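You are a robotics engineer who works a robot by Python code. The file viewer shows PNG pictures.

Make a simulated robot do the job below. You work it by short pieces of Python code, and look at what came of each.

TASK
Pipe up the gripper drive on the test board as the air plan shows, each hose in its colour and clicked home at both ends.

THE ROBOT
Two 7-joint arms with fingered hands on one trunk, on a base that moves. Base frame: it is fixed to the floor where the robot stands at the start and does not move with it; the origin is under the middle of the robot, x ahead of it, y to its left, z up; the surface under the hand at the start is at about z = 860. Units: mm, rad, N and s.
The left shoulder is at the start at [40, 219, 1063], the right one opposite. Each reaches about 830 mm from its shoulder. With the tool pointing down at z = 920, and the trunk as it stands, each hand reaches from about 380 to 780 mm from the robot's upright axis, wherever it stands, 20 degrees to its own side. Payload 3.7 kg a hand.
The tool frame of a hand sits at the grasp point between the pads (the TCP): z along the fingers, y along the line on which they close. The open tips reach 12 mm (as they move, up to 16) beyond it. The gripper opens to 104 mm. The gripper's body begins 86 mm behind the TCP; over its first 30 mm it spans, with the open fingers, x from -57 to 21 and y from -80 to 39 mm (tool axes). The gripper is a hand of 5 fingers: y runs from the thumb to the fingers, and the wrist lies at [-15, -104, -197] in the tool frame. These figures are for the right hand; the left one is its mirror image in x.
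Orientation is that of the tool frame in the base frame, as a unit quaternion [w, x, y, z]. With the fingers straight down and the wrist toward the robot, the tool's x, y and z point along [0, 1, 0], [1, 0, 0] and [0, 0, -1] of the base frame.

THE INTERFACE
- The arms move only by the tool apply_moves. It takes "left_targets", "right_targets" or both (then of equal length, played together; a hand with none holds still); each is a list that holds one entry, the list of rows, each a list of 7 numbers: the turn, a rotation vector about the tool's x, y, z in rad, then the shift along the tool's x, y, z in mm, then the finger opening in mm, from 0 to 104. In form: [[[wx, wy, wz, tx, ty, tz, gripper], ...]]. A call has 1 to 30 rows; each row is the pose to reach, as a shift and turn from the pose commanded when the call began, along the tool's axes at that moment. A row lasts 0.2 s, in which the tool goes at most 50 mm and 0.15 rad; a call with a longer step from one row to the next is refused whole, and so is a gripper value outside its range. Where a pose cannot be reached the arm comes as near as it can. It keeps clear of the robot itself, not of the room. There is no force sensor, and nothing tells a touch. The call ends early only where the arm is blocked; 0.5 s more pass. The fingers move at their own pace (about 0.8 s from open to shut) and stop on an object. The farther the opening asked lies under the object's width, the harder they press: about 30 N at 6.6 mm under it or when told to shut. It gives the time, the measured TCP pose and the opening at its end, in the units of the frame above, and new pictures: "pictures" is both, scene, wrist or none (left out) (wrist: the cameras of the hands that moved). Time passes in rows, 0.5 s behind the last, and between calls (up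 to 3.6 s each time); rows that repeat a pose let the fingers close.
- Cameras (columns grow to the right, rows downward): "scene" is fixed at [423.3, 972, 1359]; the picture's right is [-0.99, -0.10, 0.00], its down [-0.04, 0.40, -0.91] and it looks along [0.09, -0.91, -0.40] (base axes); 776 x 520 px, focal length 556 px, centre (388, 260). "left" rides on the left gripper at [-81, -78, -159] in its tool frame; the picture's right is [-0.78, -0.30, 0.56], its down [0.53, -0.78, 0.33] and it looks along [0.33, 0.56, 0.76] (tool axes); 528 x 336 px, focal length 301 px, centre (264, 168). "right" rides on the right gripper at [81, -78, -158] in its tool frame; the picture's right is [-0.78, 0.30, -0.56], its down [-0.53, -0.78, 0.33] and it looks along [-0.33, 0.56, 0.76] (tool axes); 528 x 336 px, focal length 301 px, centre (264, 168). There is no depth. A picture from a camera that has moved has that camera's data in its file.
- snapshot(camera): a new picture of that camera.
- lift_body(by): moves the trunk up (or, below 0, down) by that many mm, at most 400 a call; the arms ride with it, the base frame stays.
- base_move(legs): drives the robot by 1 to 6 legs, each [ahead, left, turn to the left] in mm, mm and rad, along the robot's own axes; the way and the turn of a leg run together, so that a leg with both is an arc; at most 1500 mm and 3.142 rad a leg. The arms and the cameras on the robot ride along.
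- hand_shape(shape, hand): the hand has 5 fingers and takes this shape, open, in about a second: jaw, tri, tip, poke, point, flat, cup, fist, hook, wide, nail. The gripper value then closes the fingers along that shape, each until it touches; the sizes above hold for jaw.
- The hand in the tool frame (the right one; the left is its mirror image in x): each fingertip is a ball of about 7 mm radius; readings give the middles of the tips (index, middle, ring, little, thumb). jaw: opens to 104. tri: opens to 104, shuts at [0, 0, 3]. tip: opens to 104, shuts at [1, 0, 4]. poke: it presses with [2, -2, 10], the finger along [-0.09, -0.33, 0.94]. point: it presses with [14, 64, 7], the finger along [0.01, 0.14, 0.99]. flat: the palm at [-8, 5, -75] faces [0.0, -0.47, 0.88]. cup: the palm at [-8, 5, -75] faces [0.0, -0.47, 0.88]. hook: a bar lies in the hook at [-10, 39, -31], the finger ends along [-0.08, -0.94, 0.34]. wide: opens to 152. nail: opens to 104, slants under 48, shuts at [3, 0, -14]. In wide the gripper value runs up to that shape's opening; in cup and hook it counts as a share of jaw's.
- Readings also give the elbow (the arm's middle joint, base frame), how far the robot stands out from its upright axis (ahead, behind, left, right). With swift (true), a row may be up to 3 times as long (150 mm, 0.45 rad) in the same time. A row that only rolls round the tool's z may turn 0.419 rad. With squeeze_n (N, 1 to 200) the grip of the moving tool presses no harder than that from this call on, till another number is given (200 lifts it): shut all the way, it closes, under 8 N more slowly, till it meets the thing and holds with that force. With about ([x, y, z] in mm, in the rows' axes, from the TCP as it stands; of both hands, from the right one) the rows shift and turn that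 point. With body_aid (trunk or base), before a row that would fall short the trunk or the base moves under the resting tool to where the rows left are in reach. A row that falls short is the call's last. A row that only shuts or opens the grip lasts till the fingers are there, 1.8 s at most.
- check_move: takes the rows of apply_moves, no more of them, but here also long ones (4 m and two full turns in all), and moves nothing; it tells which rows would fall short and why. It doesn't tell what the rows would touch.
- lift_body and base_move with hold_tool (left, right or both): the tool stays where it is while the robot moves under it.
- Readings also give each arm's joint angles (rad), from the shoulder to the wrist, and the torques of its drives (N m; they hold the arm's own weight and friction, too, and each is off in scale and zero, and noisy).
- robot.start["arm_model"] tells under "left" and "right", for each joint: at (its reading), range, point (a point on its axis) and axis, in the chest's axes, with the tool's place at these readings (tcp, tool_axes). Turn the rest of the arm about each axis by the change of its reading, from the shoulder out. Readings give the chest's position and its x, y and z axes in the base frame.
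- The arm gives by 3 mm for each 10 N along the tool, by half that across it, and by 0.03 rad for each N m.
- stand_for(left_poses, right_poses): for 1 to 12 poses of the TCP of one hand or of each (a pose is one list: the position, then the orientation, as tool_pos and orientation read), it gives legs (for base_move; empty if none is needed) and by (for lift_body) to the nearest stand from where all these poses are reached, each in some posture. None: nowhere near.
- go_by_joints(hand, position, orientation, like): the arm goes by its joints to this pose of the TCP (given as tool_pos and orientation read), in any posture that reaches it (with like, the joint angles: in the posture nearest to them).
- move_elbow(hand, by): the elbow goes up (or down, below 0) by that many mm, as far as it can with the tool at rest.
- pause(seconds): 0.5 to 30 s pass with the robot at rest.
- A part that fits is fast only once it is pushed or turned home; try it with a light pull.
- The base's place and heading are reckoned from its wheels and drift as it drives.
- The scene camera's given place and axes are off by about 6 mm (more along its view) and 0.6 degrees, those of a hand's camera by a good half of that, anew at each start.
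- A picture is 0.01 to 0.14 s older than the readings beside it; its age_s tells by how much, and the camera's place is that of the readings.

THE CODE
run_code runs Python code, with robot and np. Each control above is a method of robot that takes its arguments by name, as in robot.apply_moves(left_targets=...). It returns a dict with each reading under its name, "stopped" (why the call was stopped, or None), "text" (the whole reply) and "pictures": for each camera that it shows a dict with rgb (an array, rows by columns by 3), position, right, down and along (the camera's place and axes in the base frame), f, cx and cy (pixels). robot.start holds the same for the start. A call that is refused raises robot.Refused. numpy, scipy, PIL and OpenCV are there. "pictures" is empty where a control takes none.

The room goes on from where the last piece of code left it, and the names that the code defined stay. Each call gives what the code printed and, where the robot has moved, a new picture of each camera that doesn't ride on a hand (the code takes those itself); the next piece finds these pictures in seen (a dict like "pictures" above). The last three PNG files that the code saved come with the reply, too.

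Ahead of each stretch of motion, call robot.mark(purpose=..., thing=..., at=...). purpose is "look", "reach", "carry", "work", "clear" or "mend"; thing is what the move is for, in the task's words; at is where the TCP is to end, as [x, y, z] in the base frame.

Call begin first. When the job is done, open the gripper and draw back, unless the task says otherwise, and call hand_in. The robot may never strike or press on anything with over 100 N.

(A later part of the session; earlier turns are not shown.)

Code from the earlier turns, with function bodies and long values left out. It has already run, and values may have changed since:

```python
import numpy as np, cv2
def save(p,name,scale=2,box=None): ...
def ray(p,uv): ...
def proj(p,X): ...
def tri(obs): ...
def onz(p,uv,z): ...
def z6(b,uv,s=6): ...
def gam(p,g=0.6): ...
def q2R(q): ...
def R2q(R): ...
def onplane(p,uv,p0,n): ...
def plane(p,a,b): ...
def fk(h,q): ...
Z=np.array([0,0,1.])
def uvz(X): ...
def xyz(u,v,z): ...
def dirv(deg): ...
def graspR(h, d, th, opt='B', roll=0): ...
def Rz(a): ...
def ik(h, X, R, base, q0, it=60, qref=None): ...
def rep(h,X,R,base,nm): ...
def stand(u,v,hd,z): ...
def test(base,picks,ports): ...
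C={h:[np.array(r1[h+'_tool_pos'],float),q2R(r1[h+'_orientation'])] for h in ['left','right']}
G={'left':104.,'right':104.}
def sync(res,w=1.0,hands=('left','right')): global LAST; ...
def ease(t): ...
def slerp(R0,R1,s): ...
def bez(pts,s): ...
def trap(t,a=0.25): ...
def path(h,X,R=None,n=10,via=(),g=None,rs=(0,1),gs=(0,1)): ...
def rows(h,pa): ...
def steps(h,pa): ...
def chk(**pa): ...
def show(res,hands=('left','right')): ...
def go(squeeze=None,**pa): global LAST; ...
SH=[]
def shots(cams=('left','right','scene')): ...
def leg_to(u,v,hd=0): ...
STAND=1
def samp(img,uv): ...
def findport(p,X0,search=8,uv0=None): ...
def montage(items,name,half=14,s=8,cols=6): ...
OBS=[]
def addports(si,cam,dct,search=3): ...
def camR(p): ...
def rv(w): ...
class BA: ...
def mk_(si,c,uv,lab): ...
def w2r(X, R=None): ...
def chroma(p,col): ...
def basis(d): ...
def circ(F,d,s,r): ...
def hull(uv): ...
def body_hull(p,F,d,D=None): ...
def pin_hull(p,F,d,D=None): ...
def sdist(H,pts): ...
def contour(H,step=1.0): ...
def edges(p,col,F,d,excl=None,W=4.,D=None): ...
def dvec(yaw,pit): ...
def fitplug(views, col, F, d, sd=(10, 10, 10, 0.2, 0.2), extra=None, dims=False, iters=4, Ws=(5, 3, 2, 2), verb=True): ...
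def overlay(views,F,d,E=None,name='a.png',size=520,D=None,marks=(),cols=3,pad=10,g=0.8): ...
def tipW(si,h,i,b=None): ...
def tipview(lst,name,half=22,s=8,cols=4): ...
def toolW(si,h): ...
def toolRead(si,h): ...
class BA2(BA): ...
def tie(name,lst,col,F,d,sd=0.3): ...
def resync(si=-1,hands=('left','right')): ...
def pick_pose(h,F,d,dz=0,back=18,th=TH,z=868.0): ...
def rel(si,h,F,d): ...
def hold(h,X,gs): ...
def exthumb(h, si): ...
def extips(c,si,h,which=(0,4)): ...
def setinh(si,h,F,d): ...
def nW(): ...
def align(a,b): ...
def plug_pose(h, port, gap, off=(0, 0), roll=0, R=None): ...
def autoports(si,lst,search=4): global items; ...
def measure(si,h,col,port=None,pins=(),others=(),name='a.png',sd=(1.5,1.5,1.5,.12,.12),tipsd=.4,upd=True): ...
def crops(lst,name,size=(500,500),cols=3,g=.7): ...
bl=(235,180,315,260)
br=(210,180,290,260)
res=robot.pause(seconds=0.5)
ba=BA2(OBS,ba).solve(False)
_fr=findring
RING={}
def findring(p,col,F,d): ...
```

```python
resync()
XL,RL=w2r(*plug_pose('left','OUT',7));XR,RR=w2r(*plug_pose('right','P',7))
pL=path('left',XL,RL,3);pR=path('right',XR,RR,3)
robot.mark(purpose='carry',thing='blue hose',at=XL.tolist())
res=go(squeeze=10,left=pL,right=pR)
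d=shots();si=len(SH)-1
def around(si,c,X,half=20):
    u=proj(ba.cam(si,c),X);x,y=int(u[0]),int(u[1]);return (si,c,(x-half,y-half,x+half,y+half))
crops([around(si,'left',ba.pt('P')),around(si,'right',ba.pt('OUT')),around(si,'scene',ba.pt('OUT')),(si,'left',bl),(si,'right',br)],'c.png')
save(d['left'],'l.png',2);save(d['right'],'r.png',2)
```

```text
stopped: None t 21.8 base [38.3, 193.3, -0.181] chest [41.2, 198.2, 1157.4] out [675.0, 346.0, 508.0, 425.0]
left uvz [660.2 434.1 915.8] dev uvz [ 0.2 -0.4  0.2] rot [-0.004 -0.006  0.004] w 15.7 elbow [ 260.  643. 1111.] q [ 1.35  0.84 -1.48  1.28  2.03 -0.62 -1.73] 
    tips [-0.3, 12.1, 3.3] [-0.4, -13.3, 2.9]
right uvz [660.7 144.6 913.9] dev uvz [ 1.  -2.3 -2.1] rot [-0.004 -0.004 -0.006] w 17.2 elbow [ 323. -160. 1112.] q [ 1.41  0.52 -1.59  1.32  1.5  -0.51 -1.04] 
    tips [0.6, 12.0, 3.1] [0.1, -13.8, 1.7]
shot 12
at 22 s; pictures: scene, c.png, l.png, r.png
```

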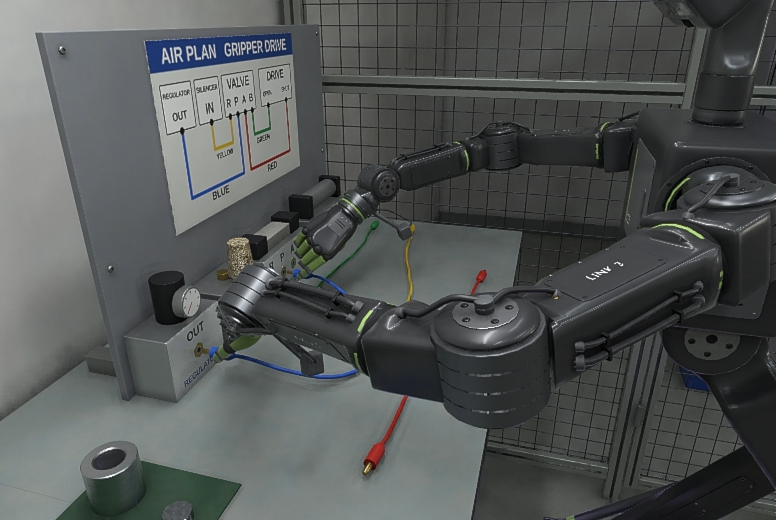

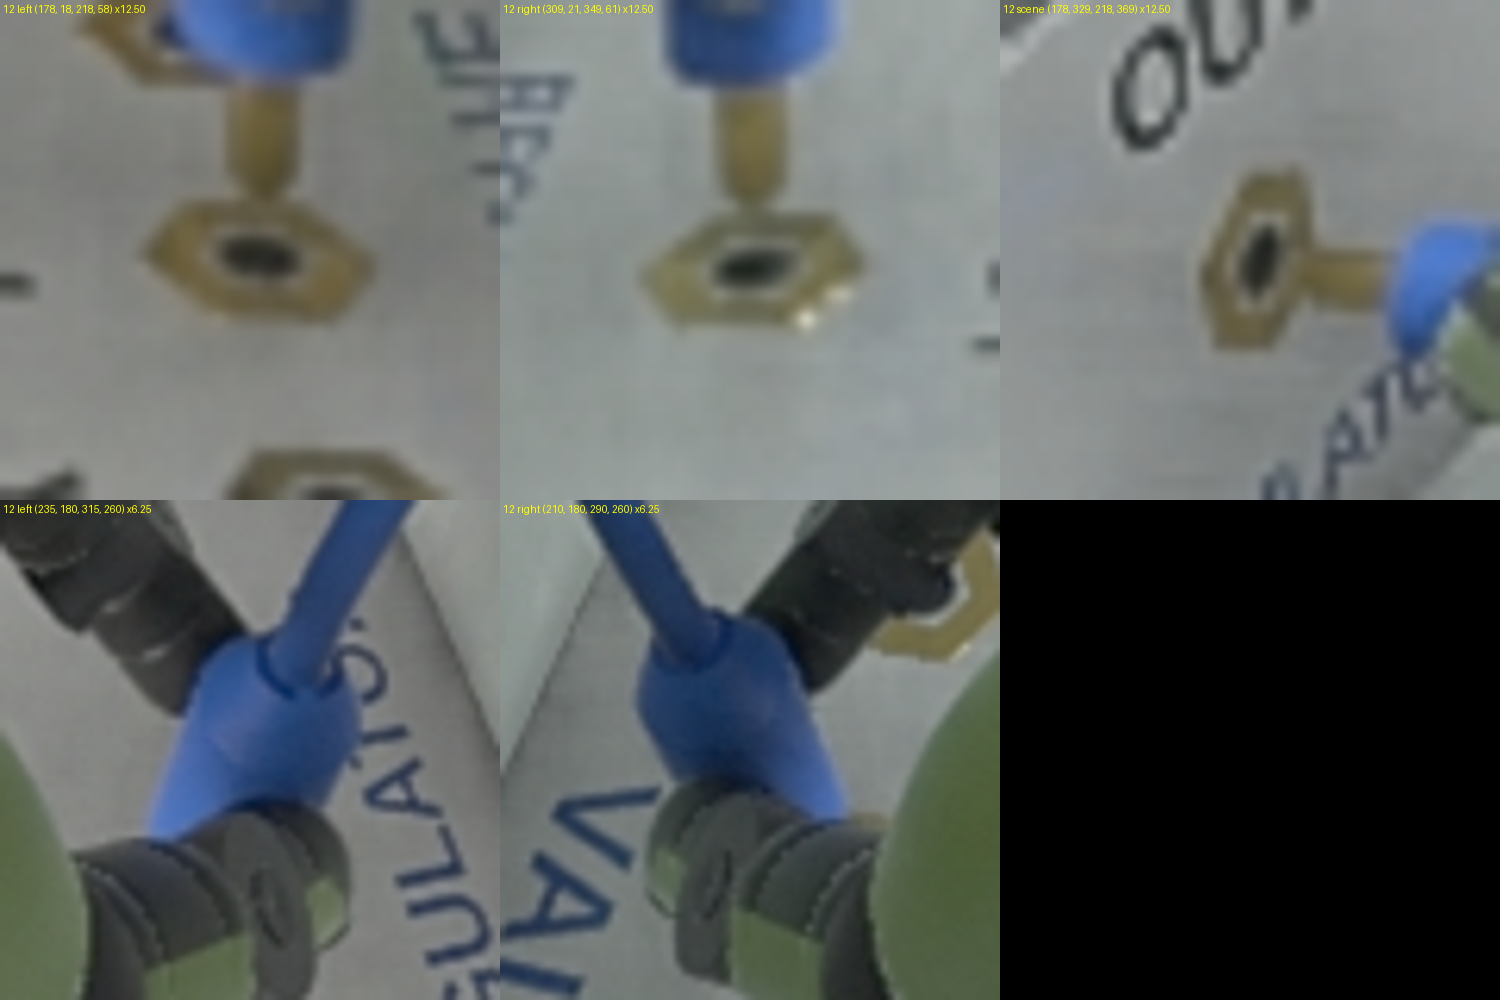

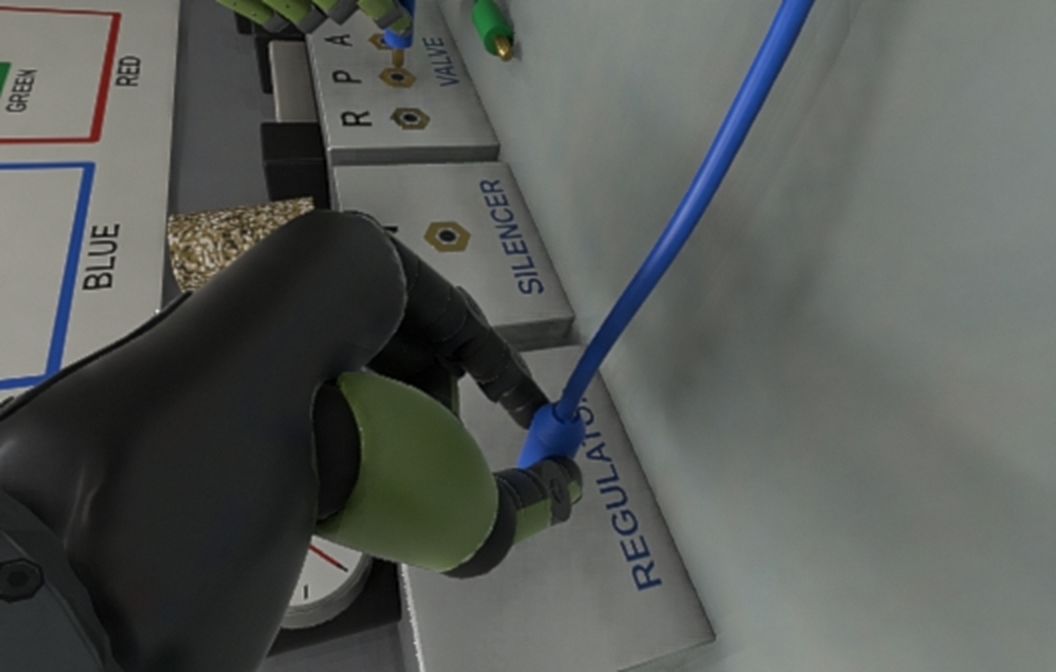

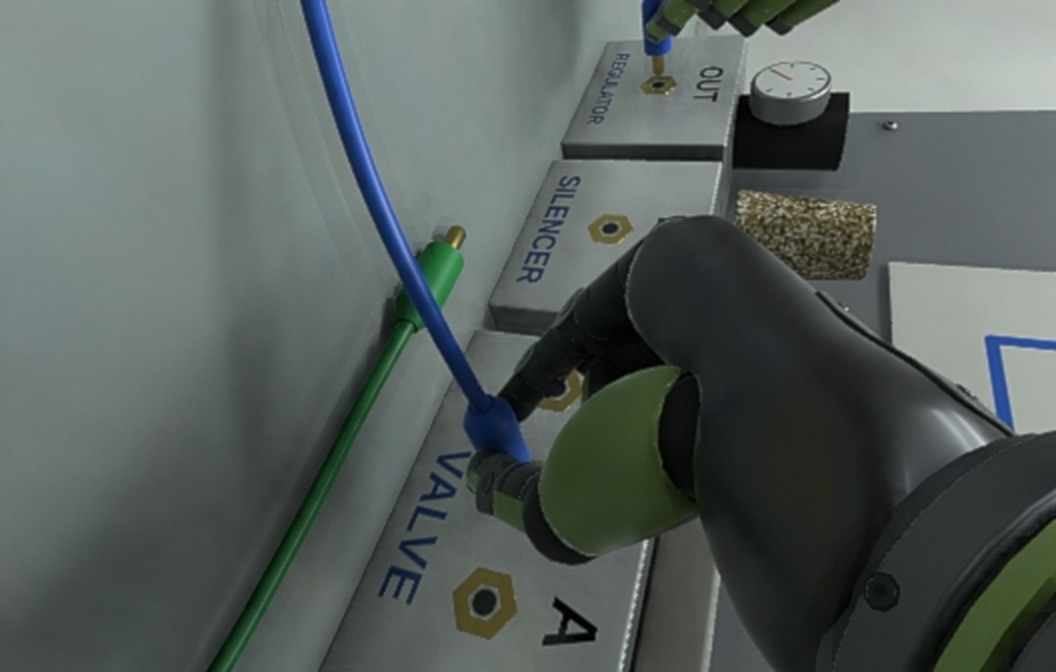

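```python
items=[];autoports(12,{'left':['IN','R','P'],'right':['OUT','IN','A']});montage(items,'c.png',half=20,s=6)
ba=BA2(OBS,ba).solve(False)
FL,dL=measure(12,'left','blue','OUT',pins=[('right',(329.1,34.6)),('scene',(204.0,351.2))],others=['right','scene'],name='a.png')
FR,dR=measure(12,'right','blue','P',pins=[('left',(199.0,31.2))],others=['left'],name='b.png')
```

```text
blue front [747.65 304.8  909.76] uvz [679.96 435.35 909.76] yaw -9.3 pitch 1.0 sig [0.19 0.24 0.16] [0.5 0.4] n [54, 37, 26] rms [np.float64(0.52), np.float64(0.37), np.float64(0.42)] []
  ring [283.1 205.8] 0.19 extra res [ 1.3 -0.3  1.3 -1.3 -0.3 -0.2]
left in hand [10.92 -0.26 18.21] [ 0.74  -0.02   0.672]
  OUT: gap 6.91  ball left 0.88 up 0.76   yaw 1.3 pitch 1.0
blue front [695.47  20.76 908.71] uvz [680.17 146.56 908.71] yaw -11.8 pitch 1.7 sig [0.22 0.31 0.2 ] [0.9 0.6] n [54, 34] rms [np.float64(0.42), np.float64(0.55)] []
  ring [240.6 201.8] 0 extra res [-0.5 -0.5]
right in hand [-10.9   -0.52  17.8 ] [-0.761 -0.028  0.648]
  P: gap 5.73  ball left -1.61 up -0.12   yaw -1.1 pitch 1.7
at 22 s; pictures: c.png, a.png, b.png
```

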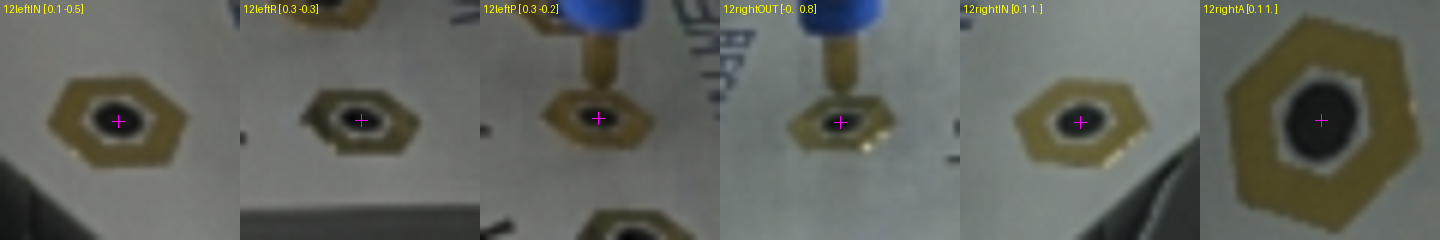

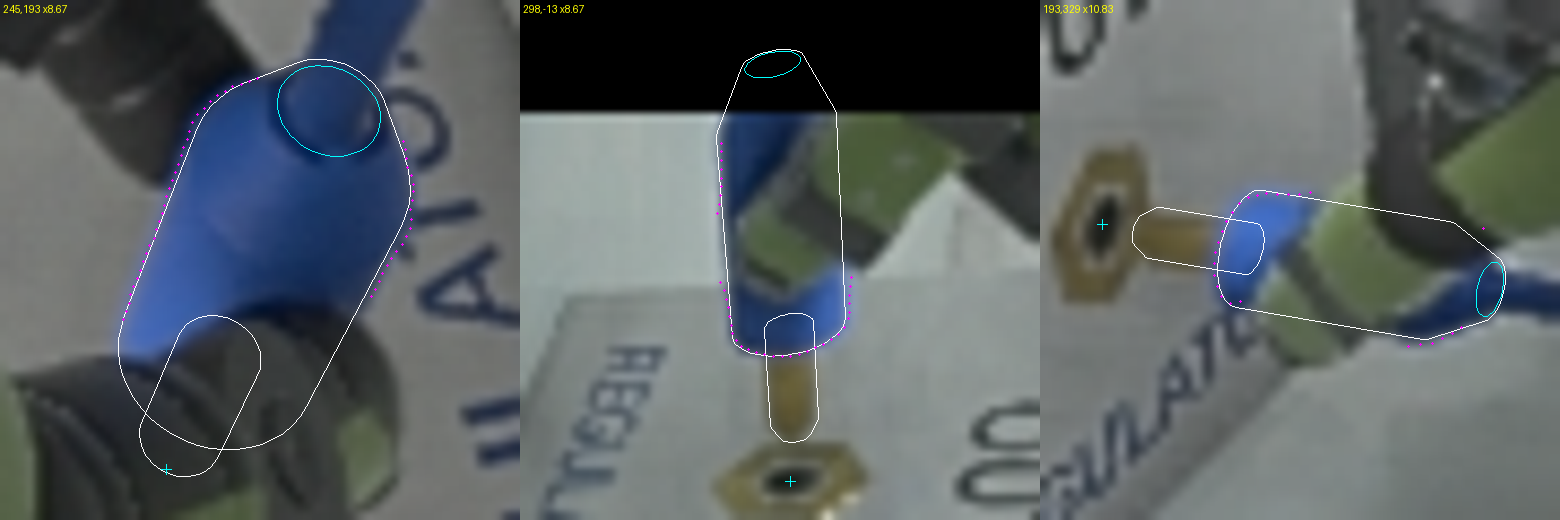

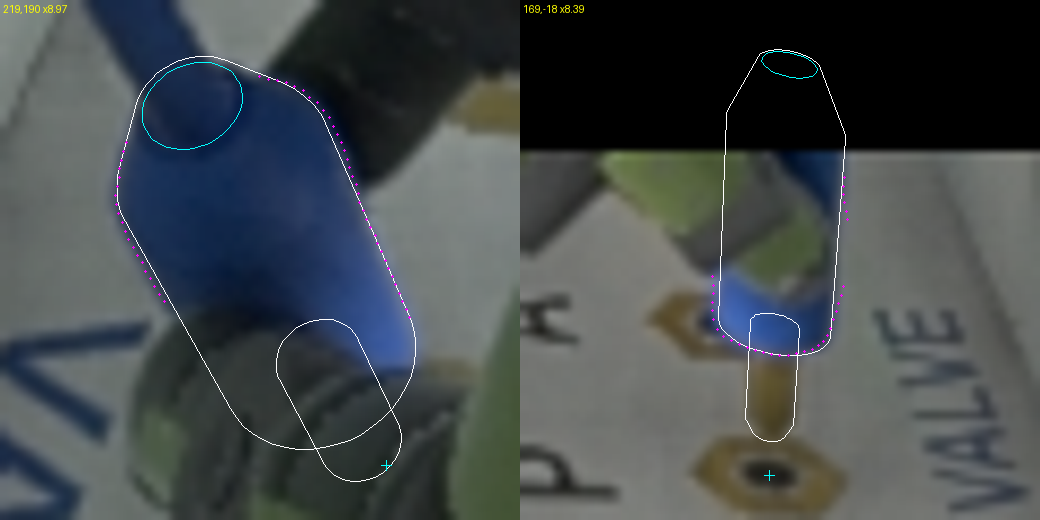

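```python
def nR(): return ba.stT(STAND)[0].T@nW()
def lat(): return np.cross(Z,nR())
def feed(h,corr,adv,n=4,g=None):
    p0,R0=C[h];c=lat()*corr[0]+Z*corr[1];g=G[h] if g is None else g
    return [(p0+c*min(1,(i+1)/1.0)+nR()*adv*(i+1)/n,R0,g) for i in range(n)]
resync()
pL=feed('left',(-0.9,-0.4),12,4);pR=feed('right',(1.6,0.3),11,4)
robot.mark(purpose='work',thing='blue hose',at=pL[-1][0].tolist())
res=go(squeeze=10,left=pL,right=pR)
d=shots();si=len(SH)-1
crops([around(si,'left',ba.pt('P')),around(si,'right',ba.pt('OUT')),around(si,'scene',ba.pt('OUT')),(si,'left',bl),(si,'right',br)],'c.png')
```

```text
stopped: None t 23.1 base [38.2, 193.3, -0.181] chest [40.7, 198.5, 1157.4] out [687.0, 347.0, 499.0, 415.0]
left uvz [672.3 433.8 916.4] dev uvz [-0.   0.7  1.3] rot [ 0.001 -0.     0.   ] w 15.8 elbow [ 270.  635. 1108.] q [ 1.34  0.8  -1.46  1.21  2.04 -0.65 -1.76] 
    tips [-0.3, 12.1, 3.3] [-0.4, -13.4, 2.7]
right uvz [670.2 147.2 915.7] dev uvz [-1.2 -0.4  0.8] rot [ 0.    -0.    -0.002] w 17.0 elbow [ 325. -145. 1109.] q [ 1.4   0.48 -1.56  1.26  1.55 -0.52 -1.12] 
    tips [0.6, 12.0, 3.1] [1.4, -13.7, 1.4]
shot 13
at 23 s; pictures: scene, c.png
```

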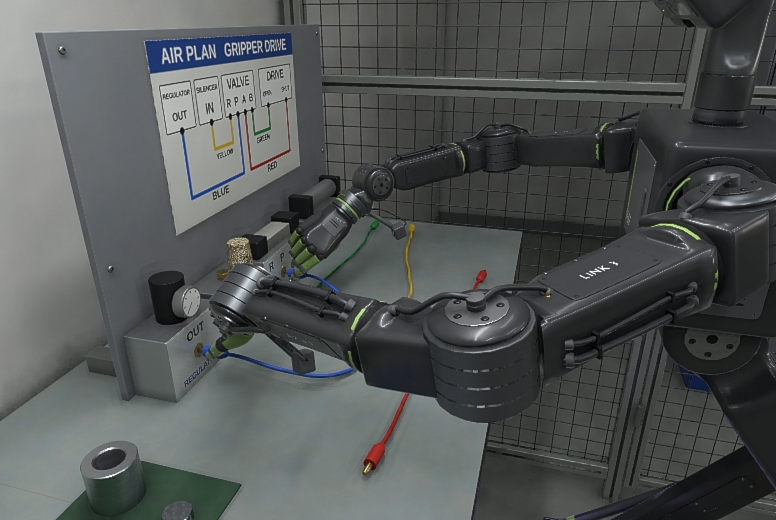

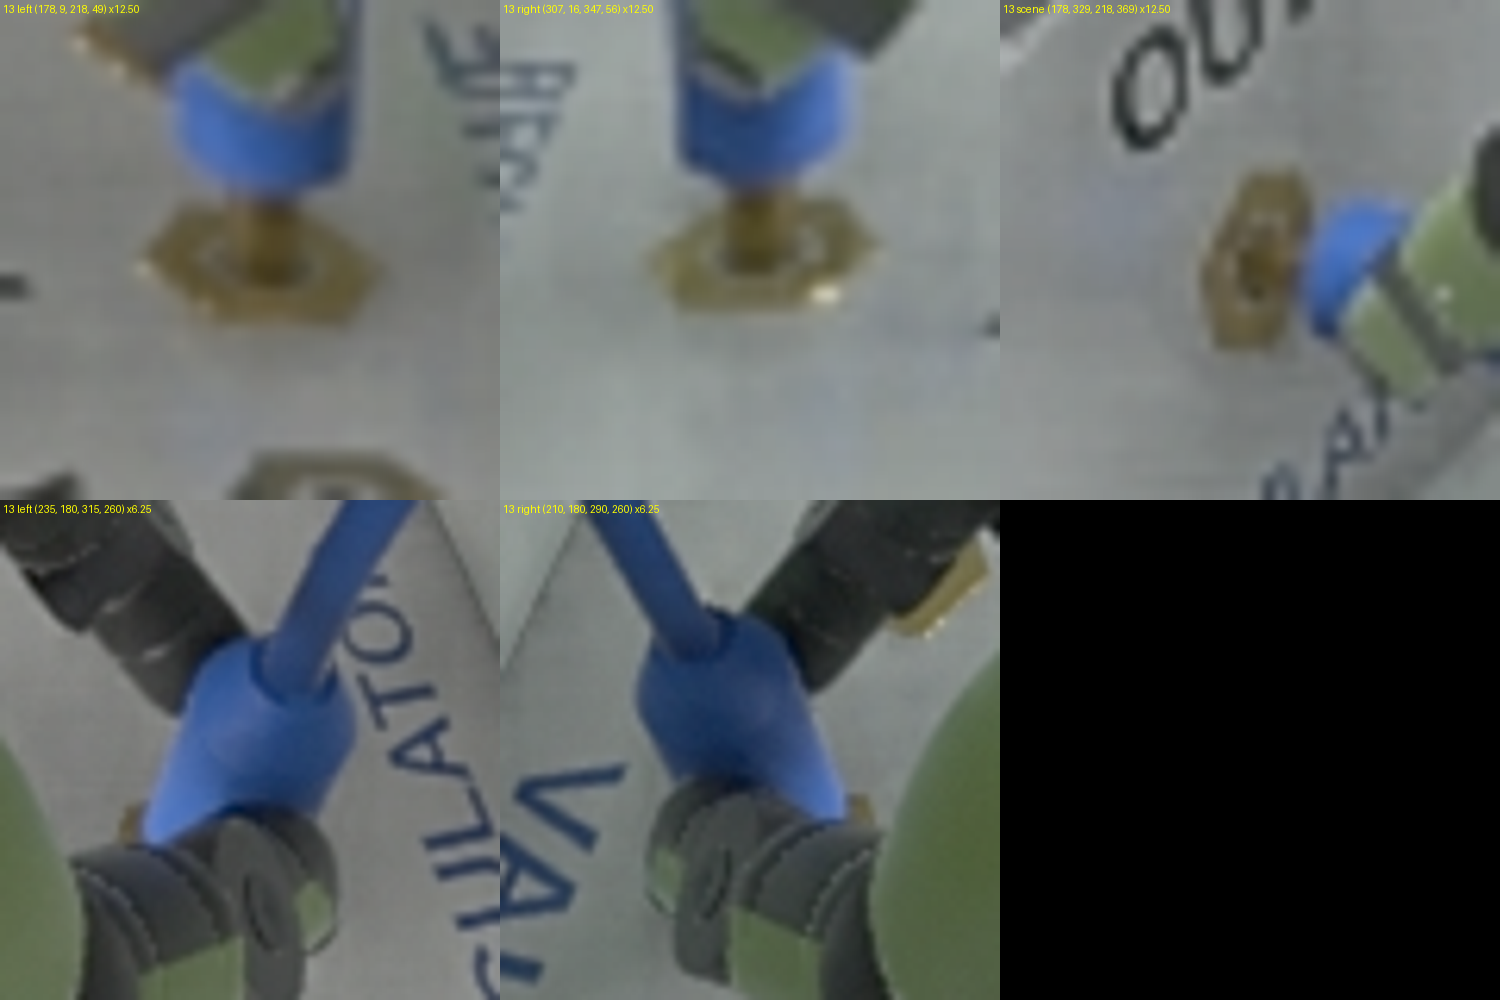

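```python
pL=feed('left',(-0.4,-0.8),14,4);pR=feed('right',(0,0),15,4)
robot.mark(purpose='work',thing='blue hose',at=pL[-1][0].tolist())
res=go(squeeze=14,left=pL,right=pR)
d=shots();si=len(SH)-1
crops([around(si,'left',ba.pt('P')),around(si,'right',ba.pt('OUT')),around(si,'scene',ba.pt('OUT')),(si,'left',bl),(si,'right',br)],'c.png')
print(res['left_joint torques'],res['right_joint torques'],SH[13]['res']['left_joint torques'],SH[13]['res']['right_joint torques'])
```

```text
stopped: None t 24.4 base [38.0, 193.4, -0.181] chest [36.4, 197.7, 1157.3] out [696.0, 349.0, 488.0, 404.0]
left uvz [679.8 433.  915.6] dev uvz [-6.4  0.3  1.3] rot [-0.001  0.006 -0.003] w 14.6 elbow [ 275.  620. 1104.] q [ 1.33  0.75 -1.44  1.12  2.06 -0.68 -1.81] 
    tips [-0.8, 11.2, 2.8] [-2.0, -13.1, 3.8]
right uvz [680.3 147.3 917.1] dev uvz [-6.1 -0.2  2.2] rot [-0.002  0.008  0.001] w 17.5 elbow [ 331. -135. 1106.] q [ 1.39  0.44 -1.52  1.16  1.62 -0.56 -1.22] 
    tips [1.4, 11.2, 2.7] [3.4, -13.0, 1.7]
shot 14
[16.53, 0.65, 7.02, -0.86, -0.09, 2.32, -0.23] [22.34, 1.72, 6.04, -0.75, -0.76, 2.6, -0.14] [15.52, 0.43, 7.0, 0.0, 0.36, 0.97, -0.08] [19.8, 0.32, 5.91, 0.73, -0.02, 1.28, 0.08]
at 24 s; pictures: scene, c.png
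```

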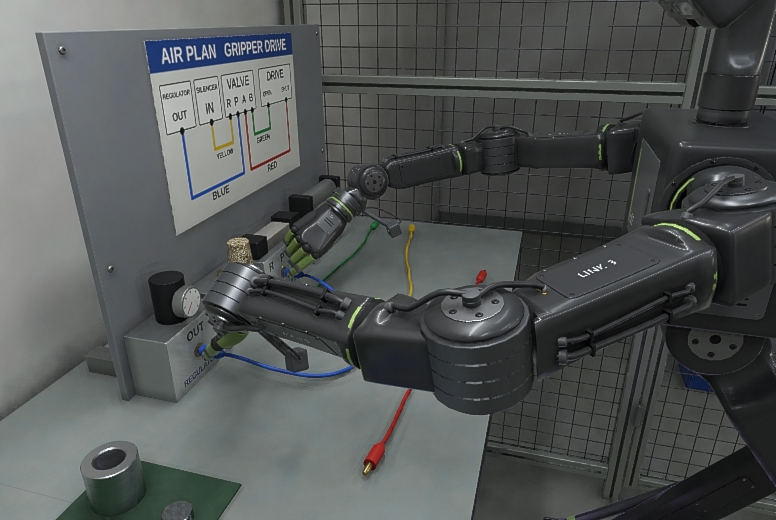

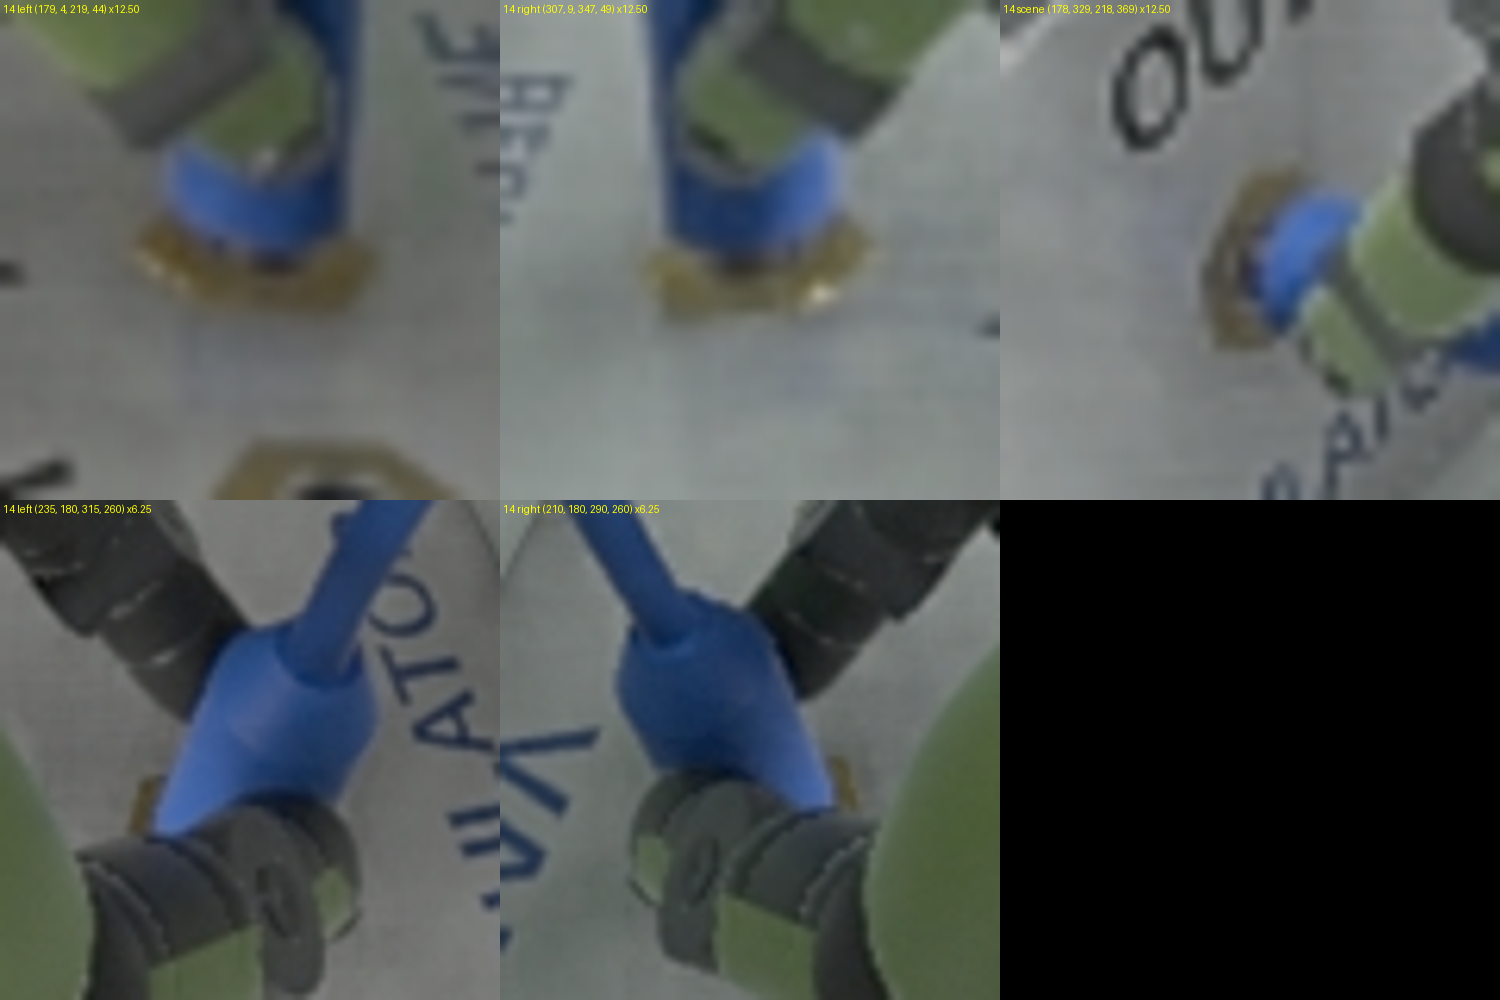

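```python
items=[];autoports(14,{'left':['IN','R'],'right':['IN','A']})
ba=BA2(OBS,ba).solve(False)
FL,dL=measure(14,'left','blue','OUT',others=['right','scene'],name='a.png',upd=False)
FR,dR=measure(14,'right','blue','P',others=['left'],name='b.png',upd=False)
def force(h,res,ref):
    q=np.array(res[h+'_joint angles']);x,R,pts,axs=fk(h,q);J=np.cross(axs,x-pts)/1000
    dt=np.array(res[h+'_joint torques'])-np.array(ref[h+'_joint torques']);w=np.array([1,1,1,1.5,4,4,4])
    Fc=np.linalg.lstsq(J*w[:,None],dt*w,rcond=None)[0];return uvz(Rz(res['robot x, y, heading'][2])@Fc).round(1)
for h in ['left','right']: print(h,force(h,SH[14]['res'],SH[13]['res']),force(h,SH[13]['res'],SH[12]['res']))
```

```text
blue front [765.41 300.16 909.29] uvz [698.28 434.01 909.29] yaw -9.5 pitch 2.8 sig [0.21 0.33 0.23] [1.  0.7] n [56, 44, 27] rms [np.float64(0.53), np.float64(0.51), np.float64(0.37)] []
  ring [286.3 203.6] 0 extra res []
  OUT: gap -11.48  ball left -0.48 up 0.65   yaw 1.2 pitch 2.8
blue front [712.77  20.15 909.37] uvz [697.29 149.1  909.37] yaw -11.8 pitch 2.4 sig [0.22 0.4  0.26] [1.1 0.8] n [51, 39] rms [np.float64(0.42), np.float64(0.52)] []
  ring [236.1 197.9] 0 extra res []
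  P: gap -11.41  ball left 0.90 up 0.64   yaw -1.2 pitch 2.4
left [ 8.  -0.2 -1.5] [ 2.2 -0.8 -0. ]
right [8.  0.5 0.5] [-0.2 -0.5  0.1]
at 24 s; pictures: a.png, b.png
```

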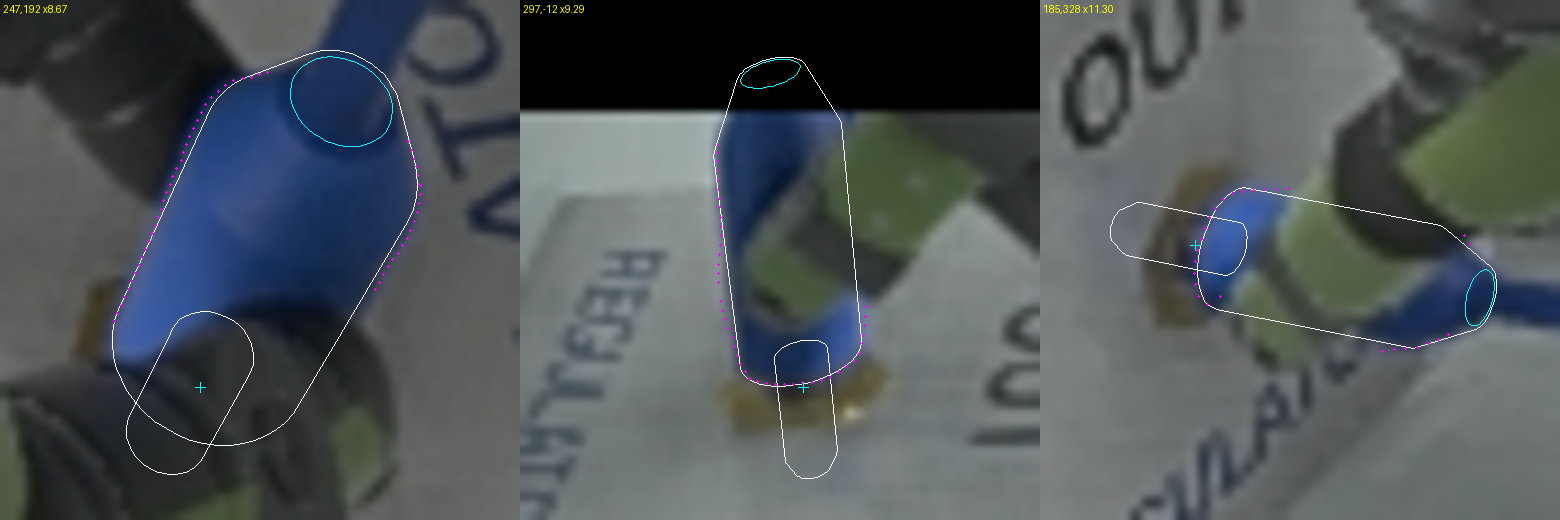

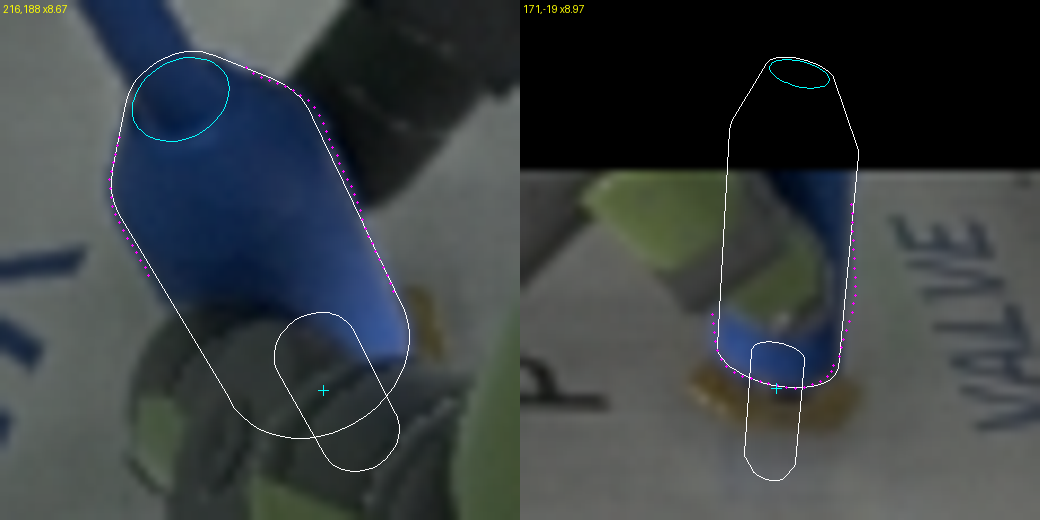

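```python
pL=feed('left',(0,-1.0),8,4);pR=feed('right',(0,-1.2),8,4)
robot.mark(purpose='work',thing='blue hose',at=pL[-1][0].tolist())
res=go(squeeze=18,left=pL,right=pR)
d=shots();si=len(SH)-1
crops([around(si,'left',ba.pt('P')),around(si,'right',ba.pt('OUT')),around(si,'scene',ba.pt('OUT')),(si,'left',bl),(si,'right',br)],'c.png')
for h in ['left','right']: print(h,force(h,res,SH[12]['res']))
items=[];autoports(si,{'left':['IN','R'],'right':['IN','A']})
ba=BA2(OBS,ba).solve(False)
FL,dL=measure(si,'left','blue','OUT',others=['right','scene'],name='a.png',upd=False,sd=(3,3,3,.1,.1))
FR,dR=measure(si,'right','blue','P',others=['left'],name='b.png',upd=False,sd=(3,3,3,.1,.1))
```

```text
stopped: None t 25.6 base [38.1, 193.3, -0.181] chest [32.7, 198.6, 1157.4] out [700.0, 350.0, 481.0, 399.0]
left uvz [685.8 432.6 918.6] dev uvz [-8.5 -0.1  5.3] rot [-0.001  0.006 -0.003] w 14.9 elbow [ 281.  615. 1103.] q [ 1.33  0.72 -1.42  1.07  2.07 -0.7  -1.83] 
    tips [-4.6, 10.6, 3.7] [-3.4, -11.8, 1.9]
right uvz [684.5 148.2 917.7] dev uvz [-9.9  0.8  4. ] rot [0.001 0.008 0.004] w 15.8 elbow [ 330. -130. 1102.] q [ 1.38  0.42 -1.51  1.12  1.65 -0.58 -1.27] 
    tips [1.4, 10.1, 1.6] [3.4, -13.0, 1.7]
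shot 15
left [16.1 -2.2 -3.8]
right [15.   2.7 -2.5]
blue front [766.8  300.39 909.86] uvz [699.59 434.49 909.86] yaw -9.4 pitch 4.1 sig [0.23 0.34 0.25] [1.  0.7] n [58, 35, 25] rms [np.float64(0.55), np.float64(0.37), np.float64(0.48)] []
  ring [291.4 201.3] 0 extra res []
  OUT: gap -12.83  ball left 0.07 up 1.46   yaw 1.2 pitch 4.1
blue front [714.1  20.5 909. ] uvz [698.54 149.69 909.  ] yaw -9.7 pitch 1.5 sig [0.23 0.37 0.27] [1.1 0.9] n [56, 34] rms [np.float64(0.45), np.float64(0.33)] []
  ring [232.5 195.5] 0 extra res []
  P: gap -12.72  ball left 1.99 up 0.01   yaw 1.0 pitch 1.5
at 26 s; pictures: scene, c.png, a.png, b.png
```

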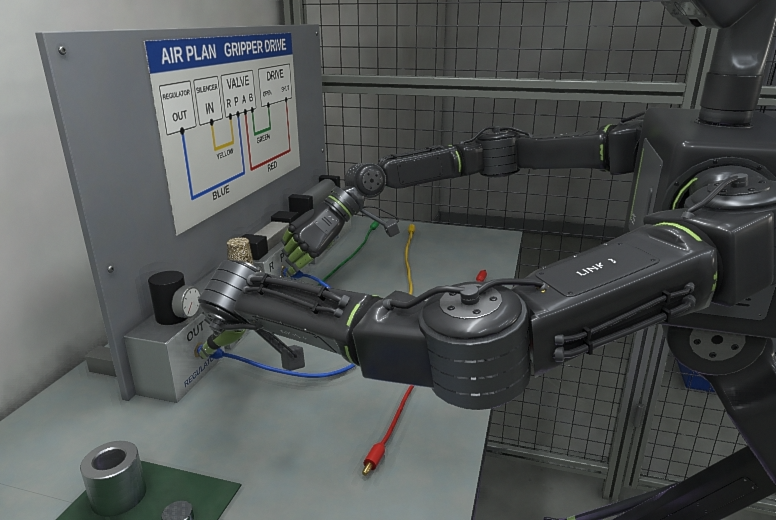

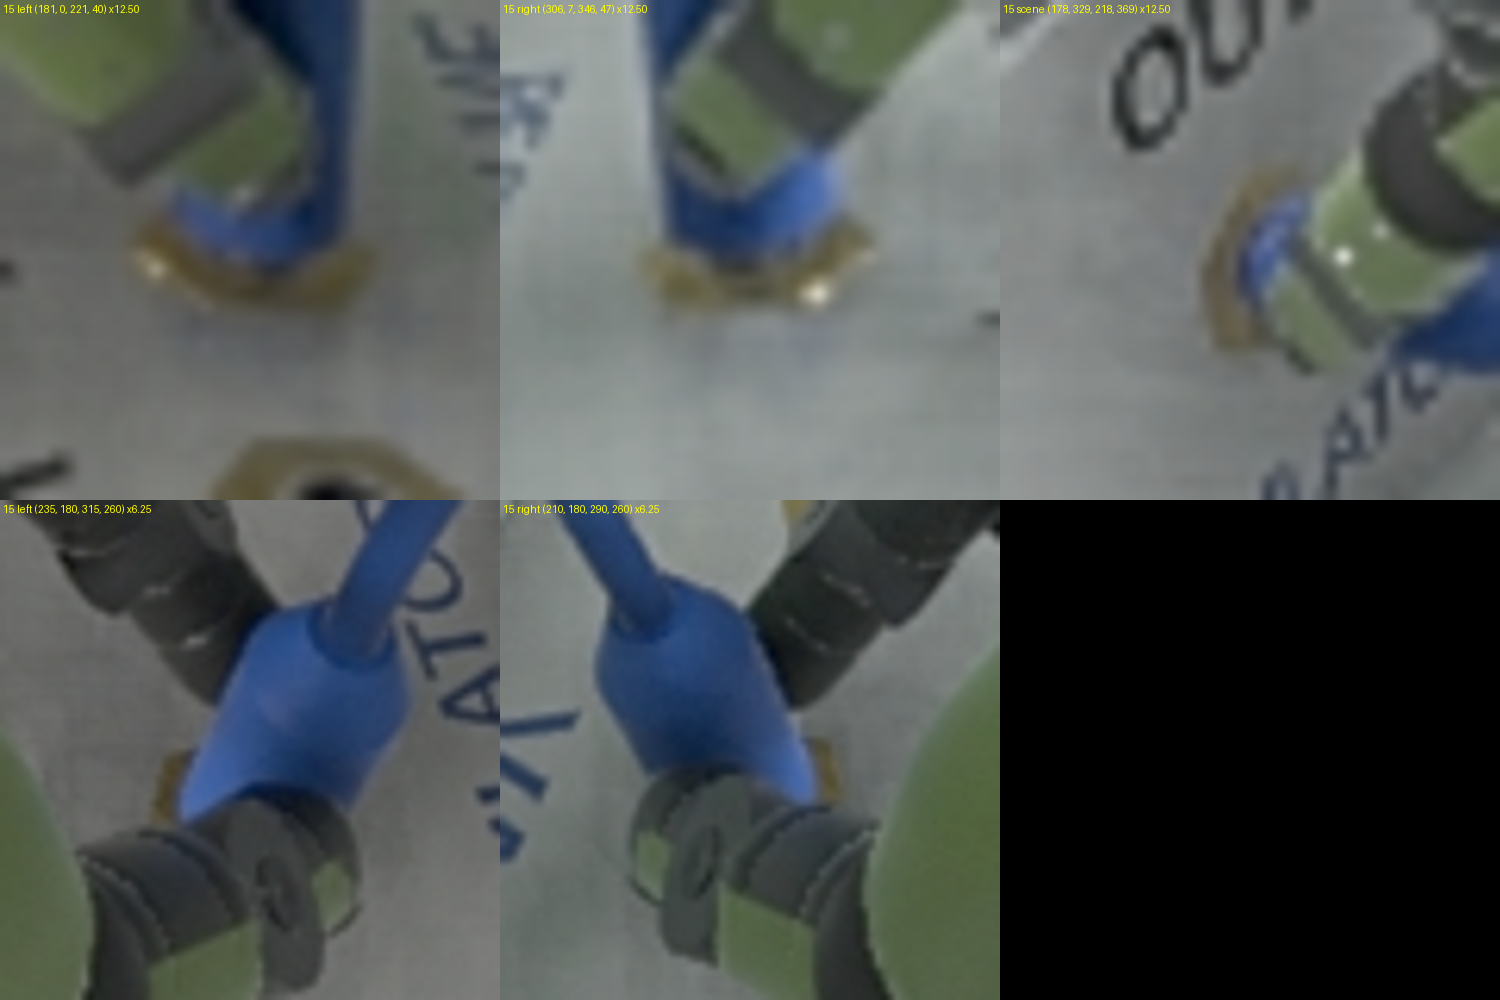

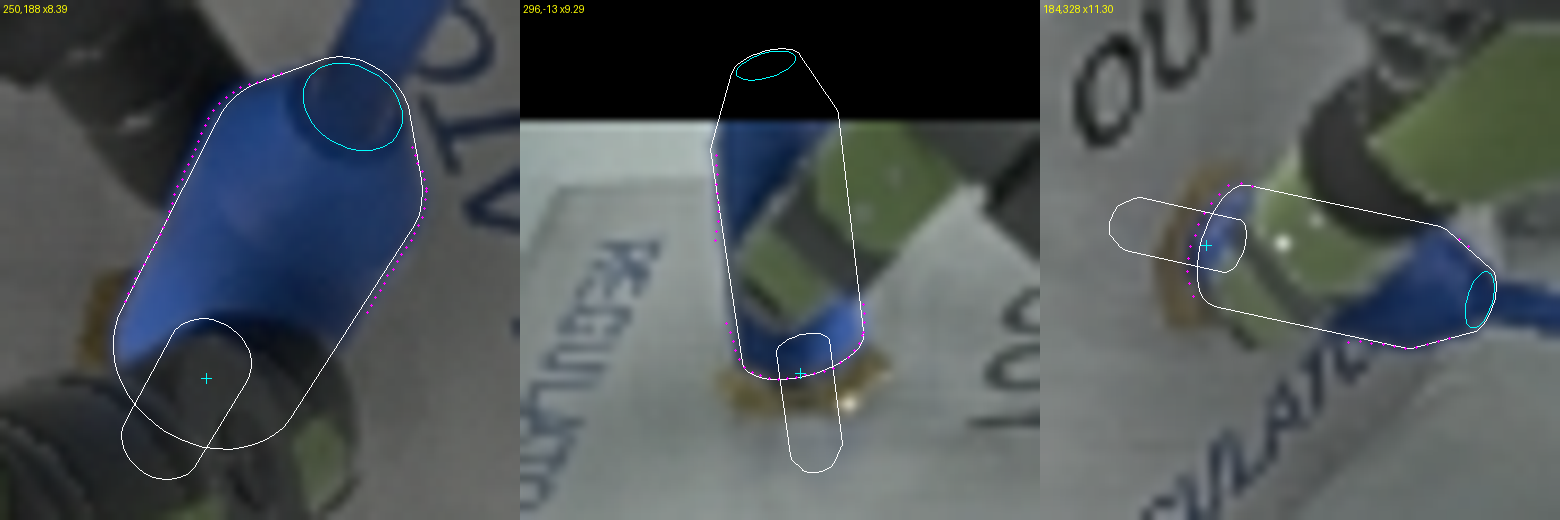

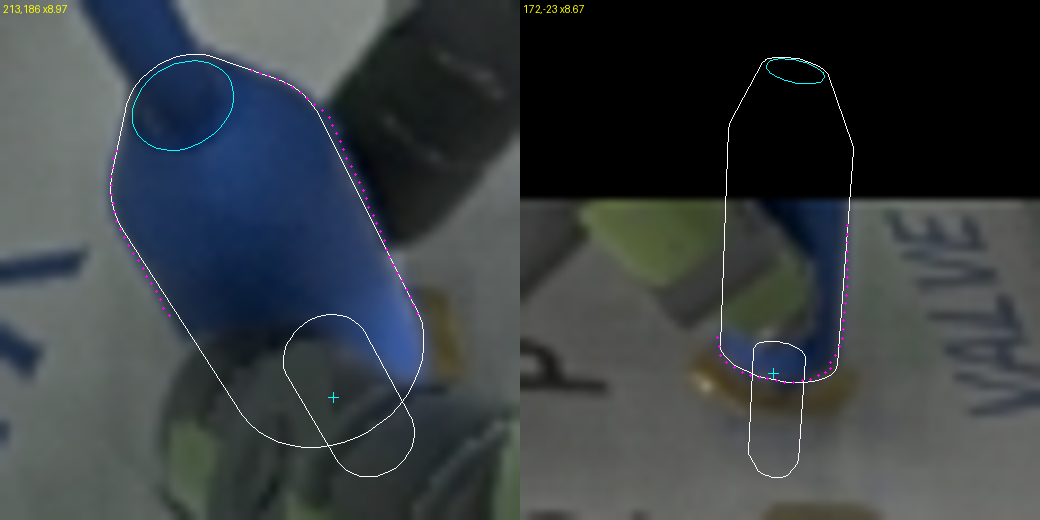

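```python
pL=feed('left',(0,0),-13,3);pR=feed('right',(0,0),-14,3)
robot.mark(purpose='work',thing='blue hose',at=pL[-1][0].tolist())
res=go(squeeze=14,left=pL,right=pR)
d=shots();si=len(SH)-1
crops([around(si,'left',ba.pt('P')),around(si,'right',ba.pt('OUT')),around(si,'scene',ba.pt('OUT')),(si,'left',bl),(si,'right',br)],'c.png')
for h in ['left','right']: print(h,force(h,res,SH[12]['res']))
items=[];autoports(si,{'left':['IN','R'],'right':['IN','A']})
ba=BA2(OBS,ba).solve(False)
setinh(15,'left',FL,dL);setinh(15,'right',FR,dR)
FL,dL=measure(si,'left','blue','OUT',others=['right','scene'],name='a.png',sd=(3,3,3,.1,.1))
FR,dR=measure(si,'right','blue','P',others=['left'],name='b.png',sd=(3,3,3,.1,.1))
```

```text
stopped: None t 26.7 base [38.7, 193.3, -0.181] chest [39.8, 198.4, 1153.9] out [697.0, 348.0, 491.0, 408.0]
left uvz [683.8 432.9 917.5] dev uvz [2.5 0.2 4.2] rot [-0.002 -0.003  0.001] w 14.9 elbow [ 279.  628. 1106.] q [ 1.36  0.77 -1.48  1.15  2.08 -0.65 -1.8 ] 
    tips [-0.4, 10.9, 3.2] [0.2, -11.8, 2.2]
right uvz [682.3 147.1 916.9] dev uvz [ 1.9 -0.4  3.2] rot [ 0.002  0.001 -0.001] w 13.7 elbow [ 331. -138. 1108.] q [ 1.42  0.46 -1.57  1.2   1.62 -0.53 -1.18] 
    tips [1.7, 10.8, 3.0] [-2.0, -12.3, 1.5]
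shot 16
left [-0.2 -0.4 -2.9]
right [-3.8 -1.3 -1.5]
left in hand [ 5.46 -0.87 16.15] [ 0.778 -0.02   0.628]
right in hand [-4.98 -0.36 16.12] [-0.764  0.003  0.645]
blue front [766.78 299.83 909.64] uvz [699.68 433.93 909.64] yaw -9.8 pitch 2.9 sig [0.22 0.3  0.22] [0.7 0.5] n [58, 42, 26] rms [np.float64(0.54), np.float64(0.41), np.float64(0.45)] []
  ring [287.5 202.9] 0.13 extra res [0.9 0.2]
left in hand [ 7.92 -0.2  16.9 ] [ 0.76 -0.01  0.65]
  OUT: gap -12.95  ball left -0.52 up 0.83   yaw 0.8 pitch 2.9
blue front [713.67  19.55 909.18] uvz [698.29 148.67 909.18] yaw -9.6 pitch 2.7 sig [0.22 0.36 0.27] [1.  0.9] n [61, 32] rms [np.float64(0.45), np.float64(0.54)] []
  ring [234.3 198.5] 0 extra res []
right in hand [-7.26 -0.11 16.8 ] [-0.774  0.011  0.633]
  P: gap -12.49  ball left 1.02 up 0.34   yaw 1.0 pitch 2.7
at 27 s; pictures: scene, c.png, a.png, b.png
```

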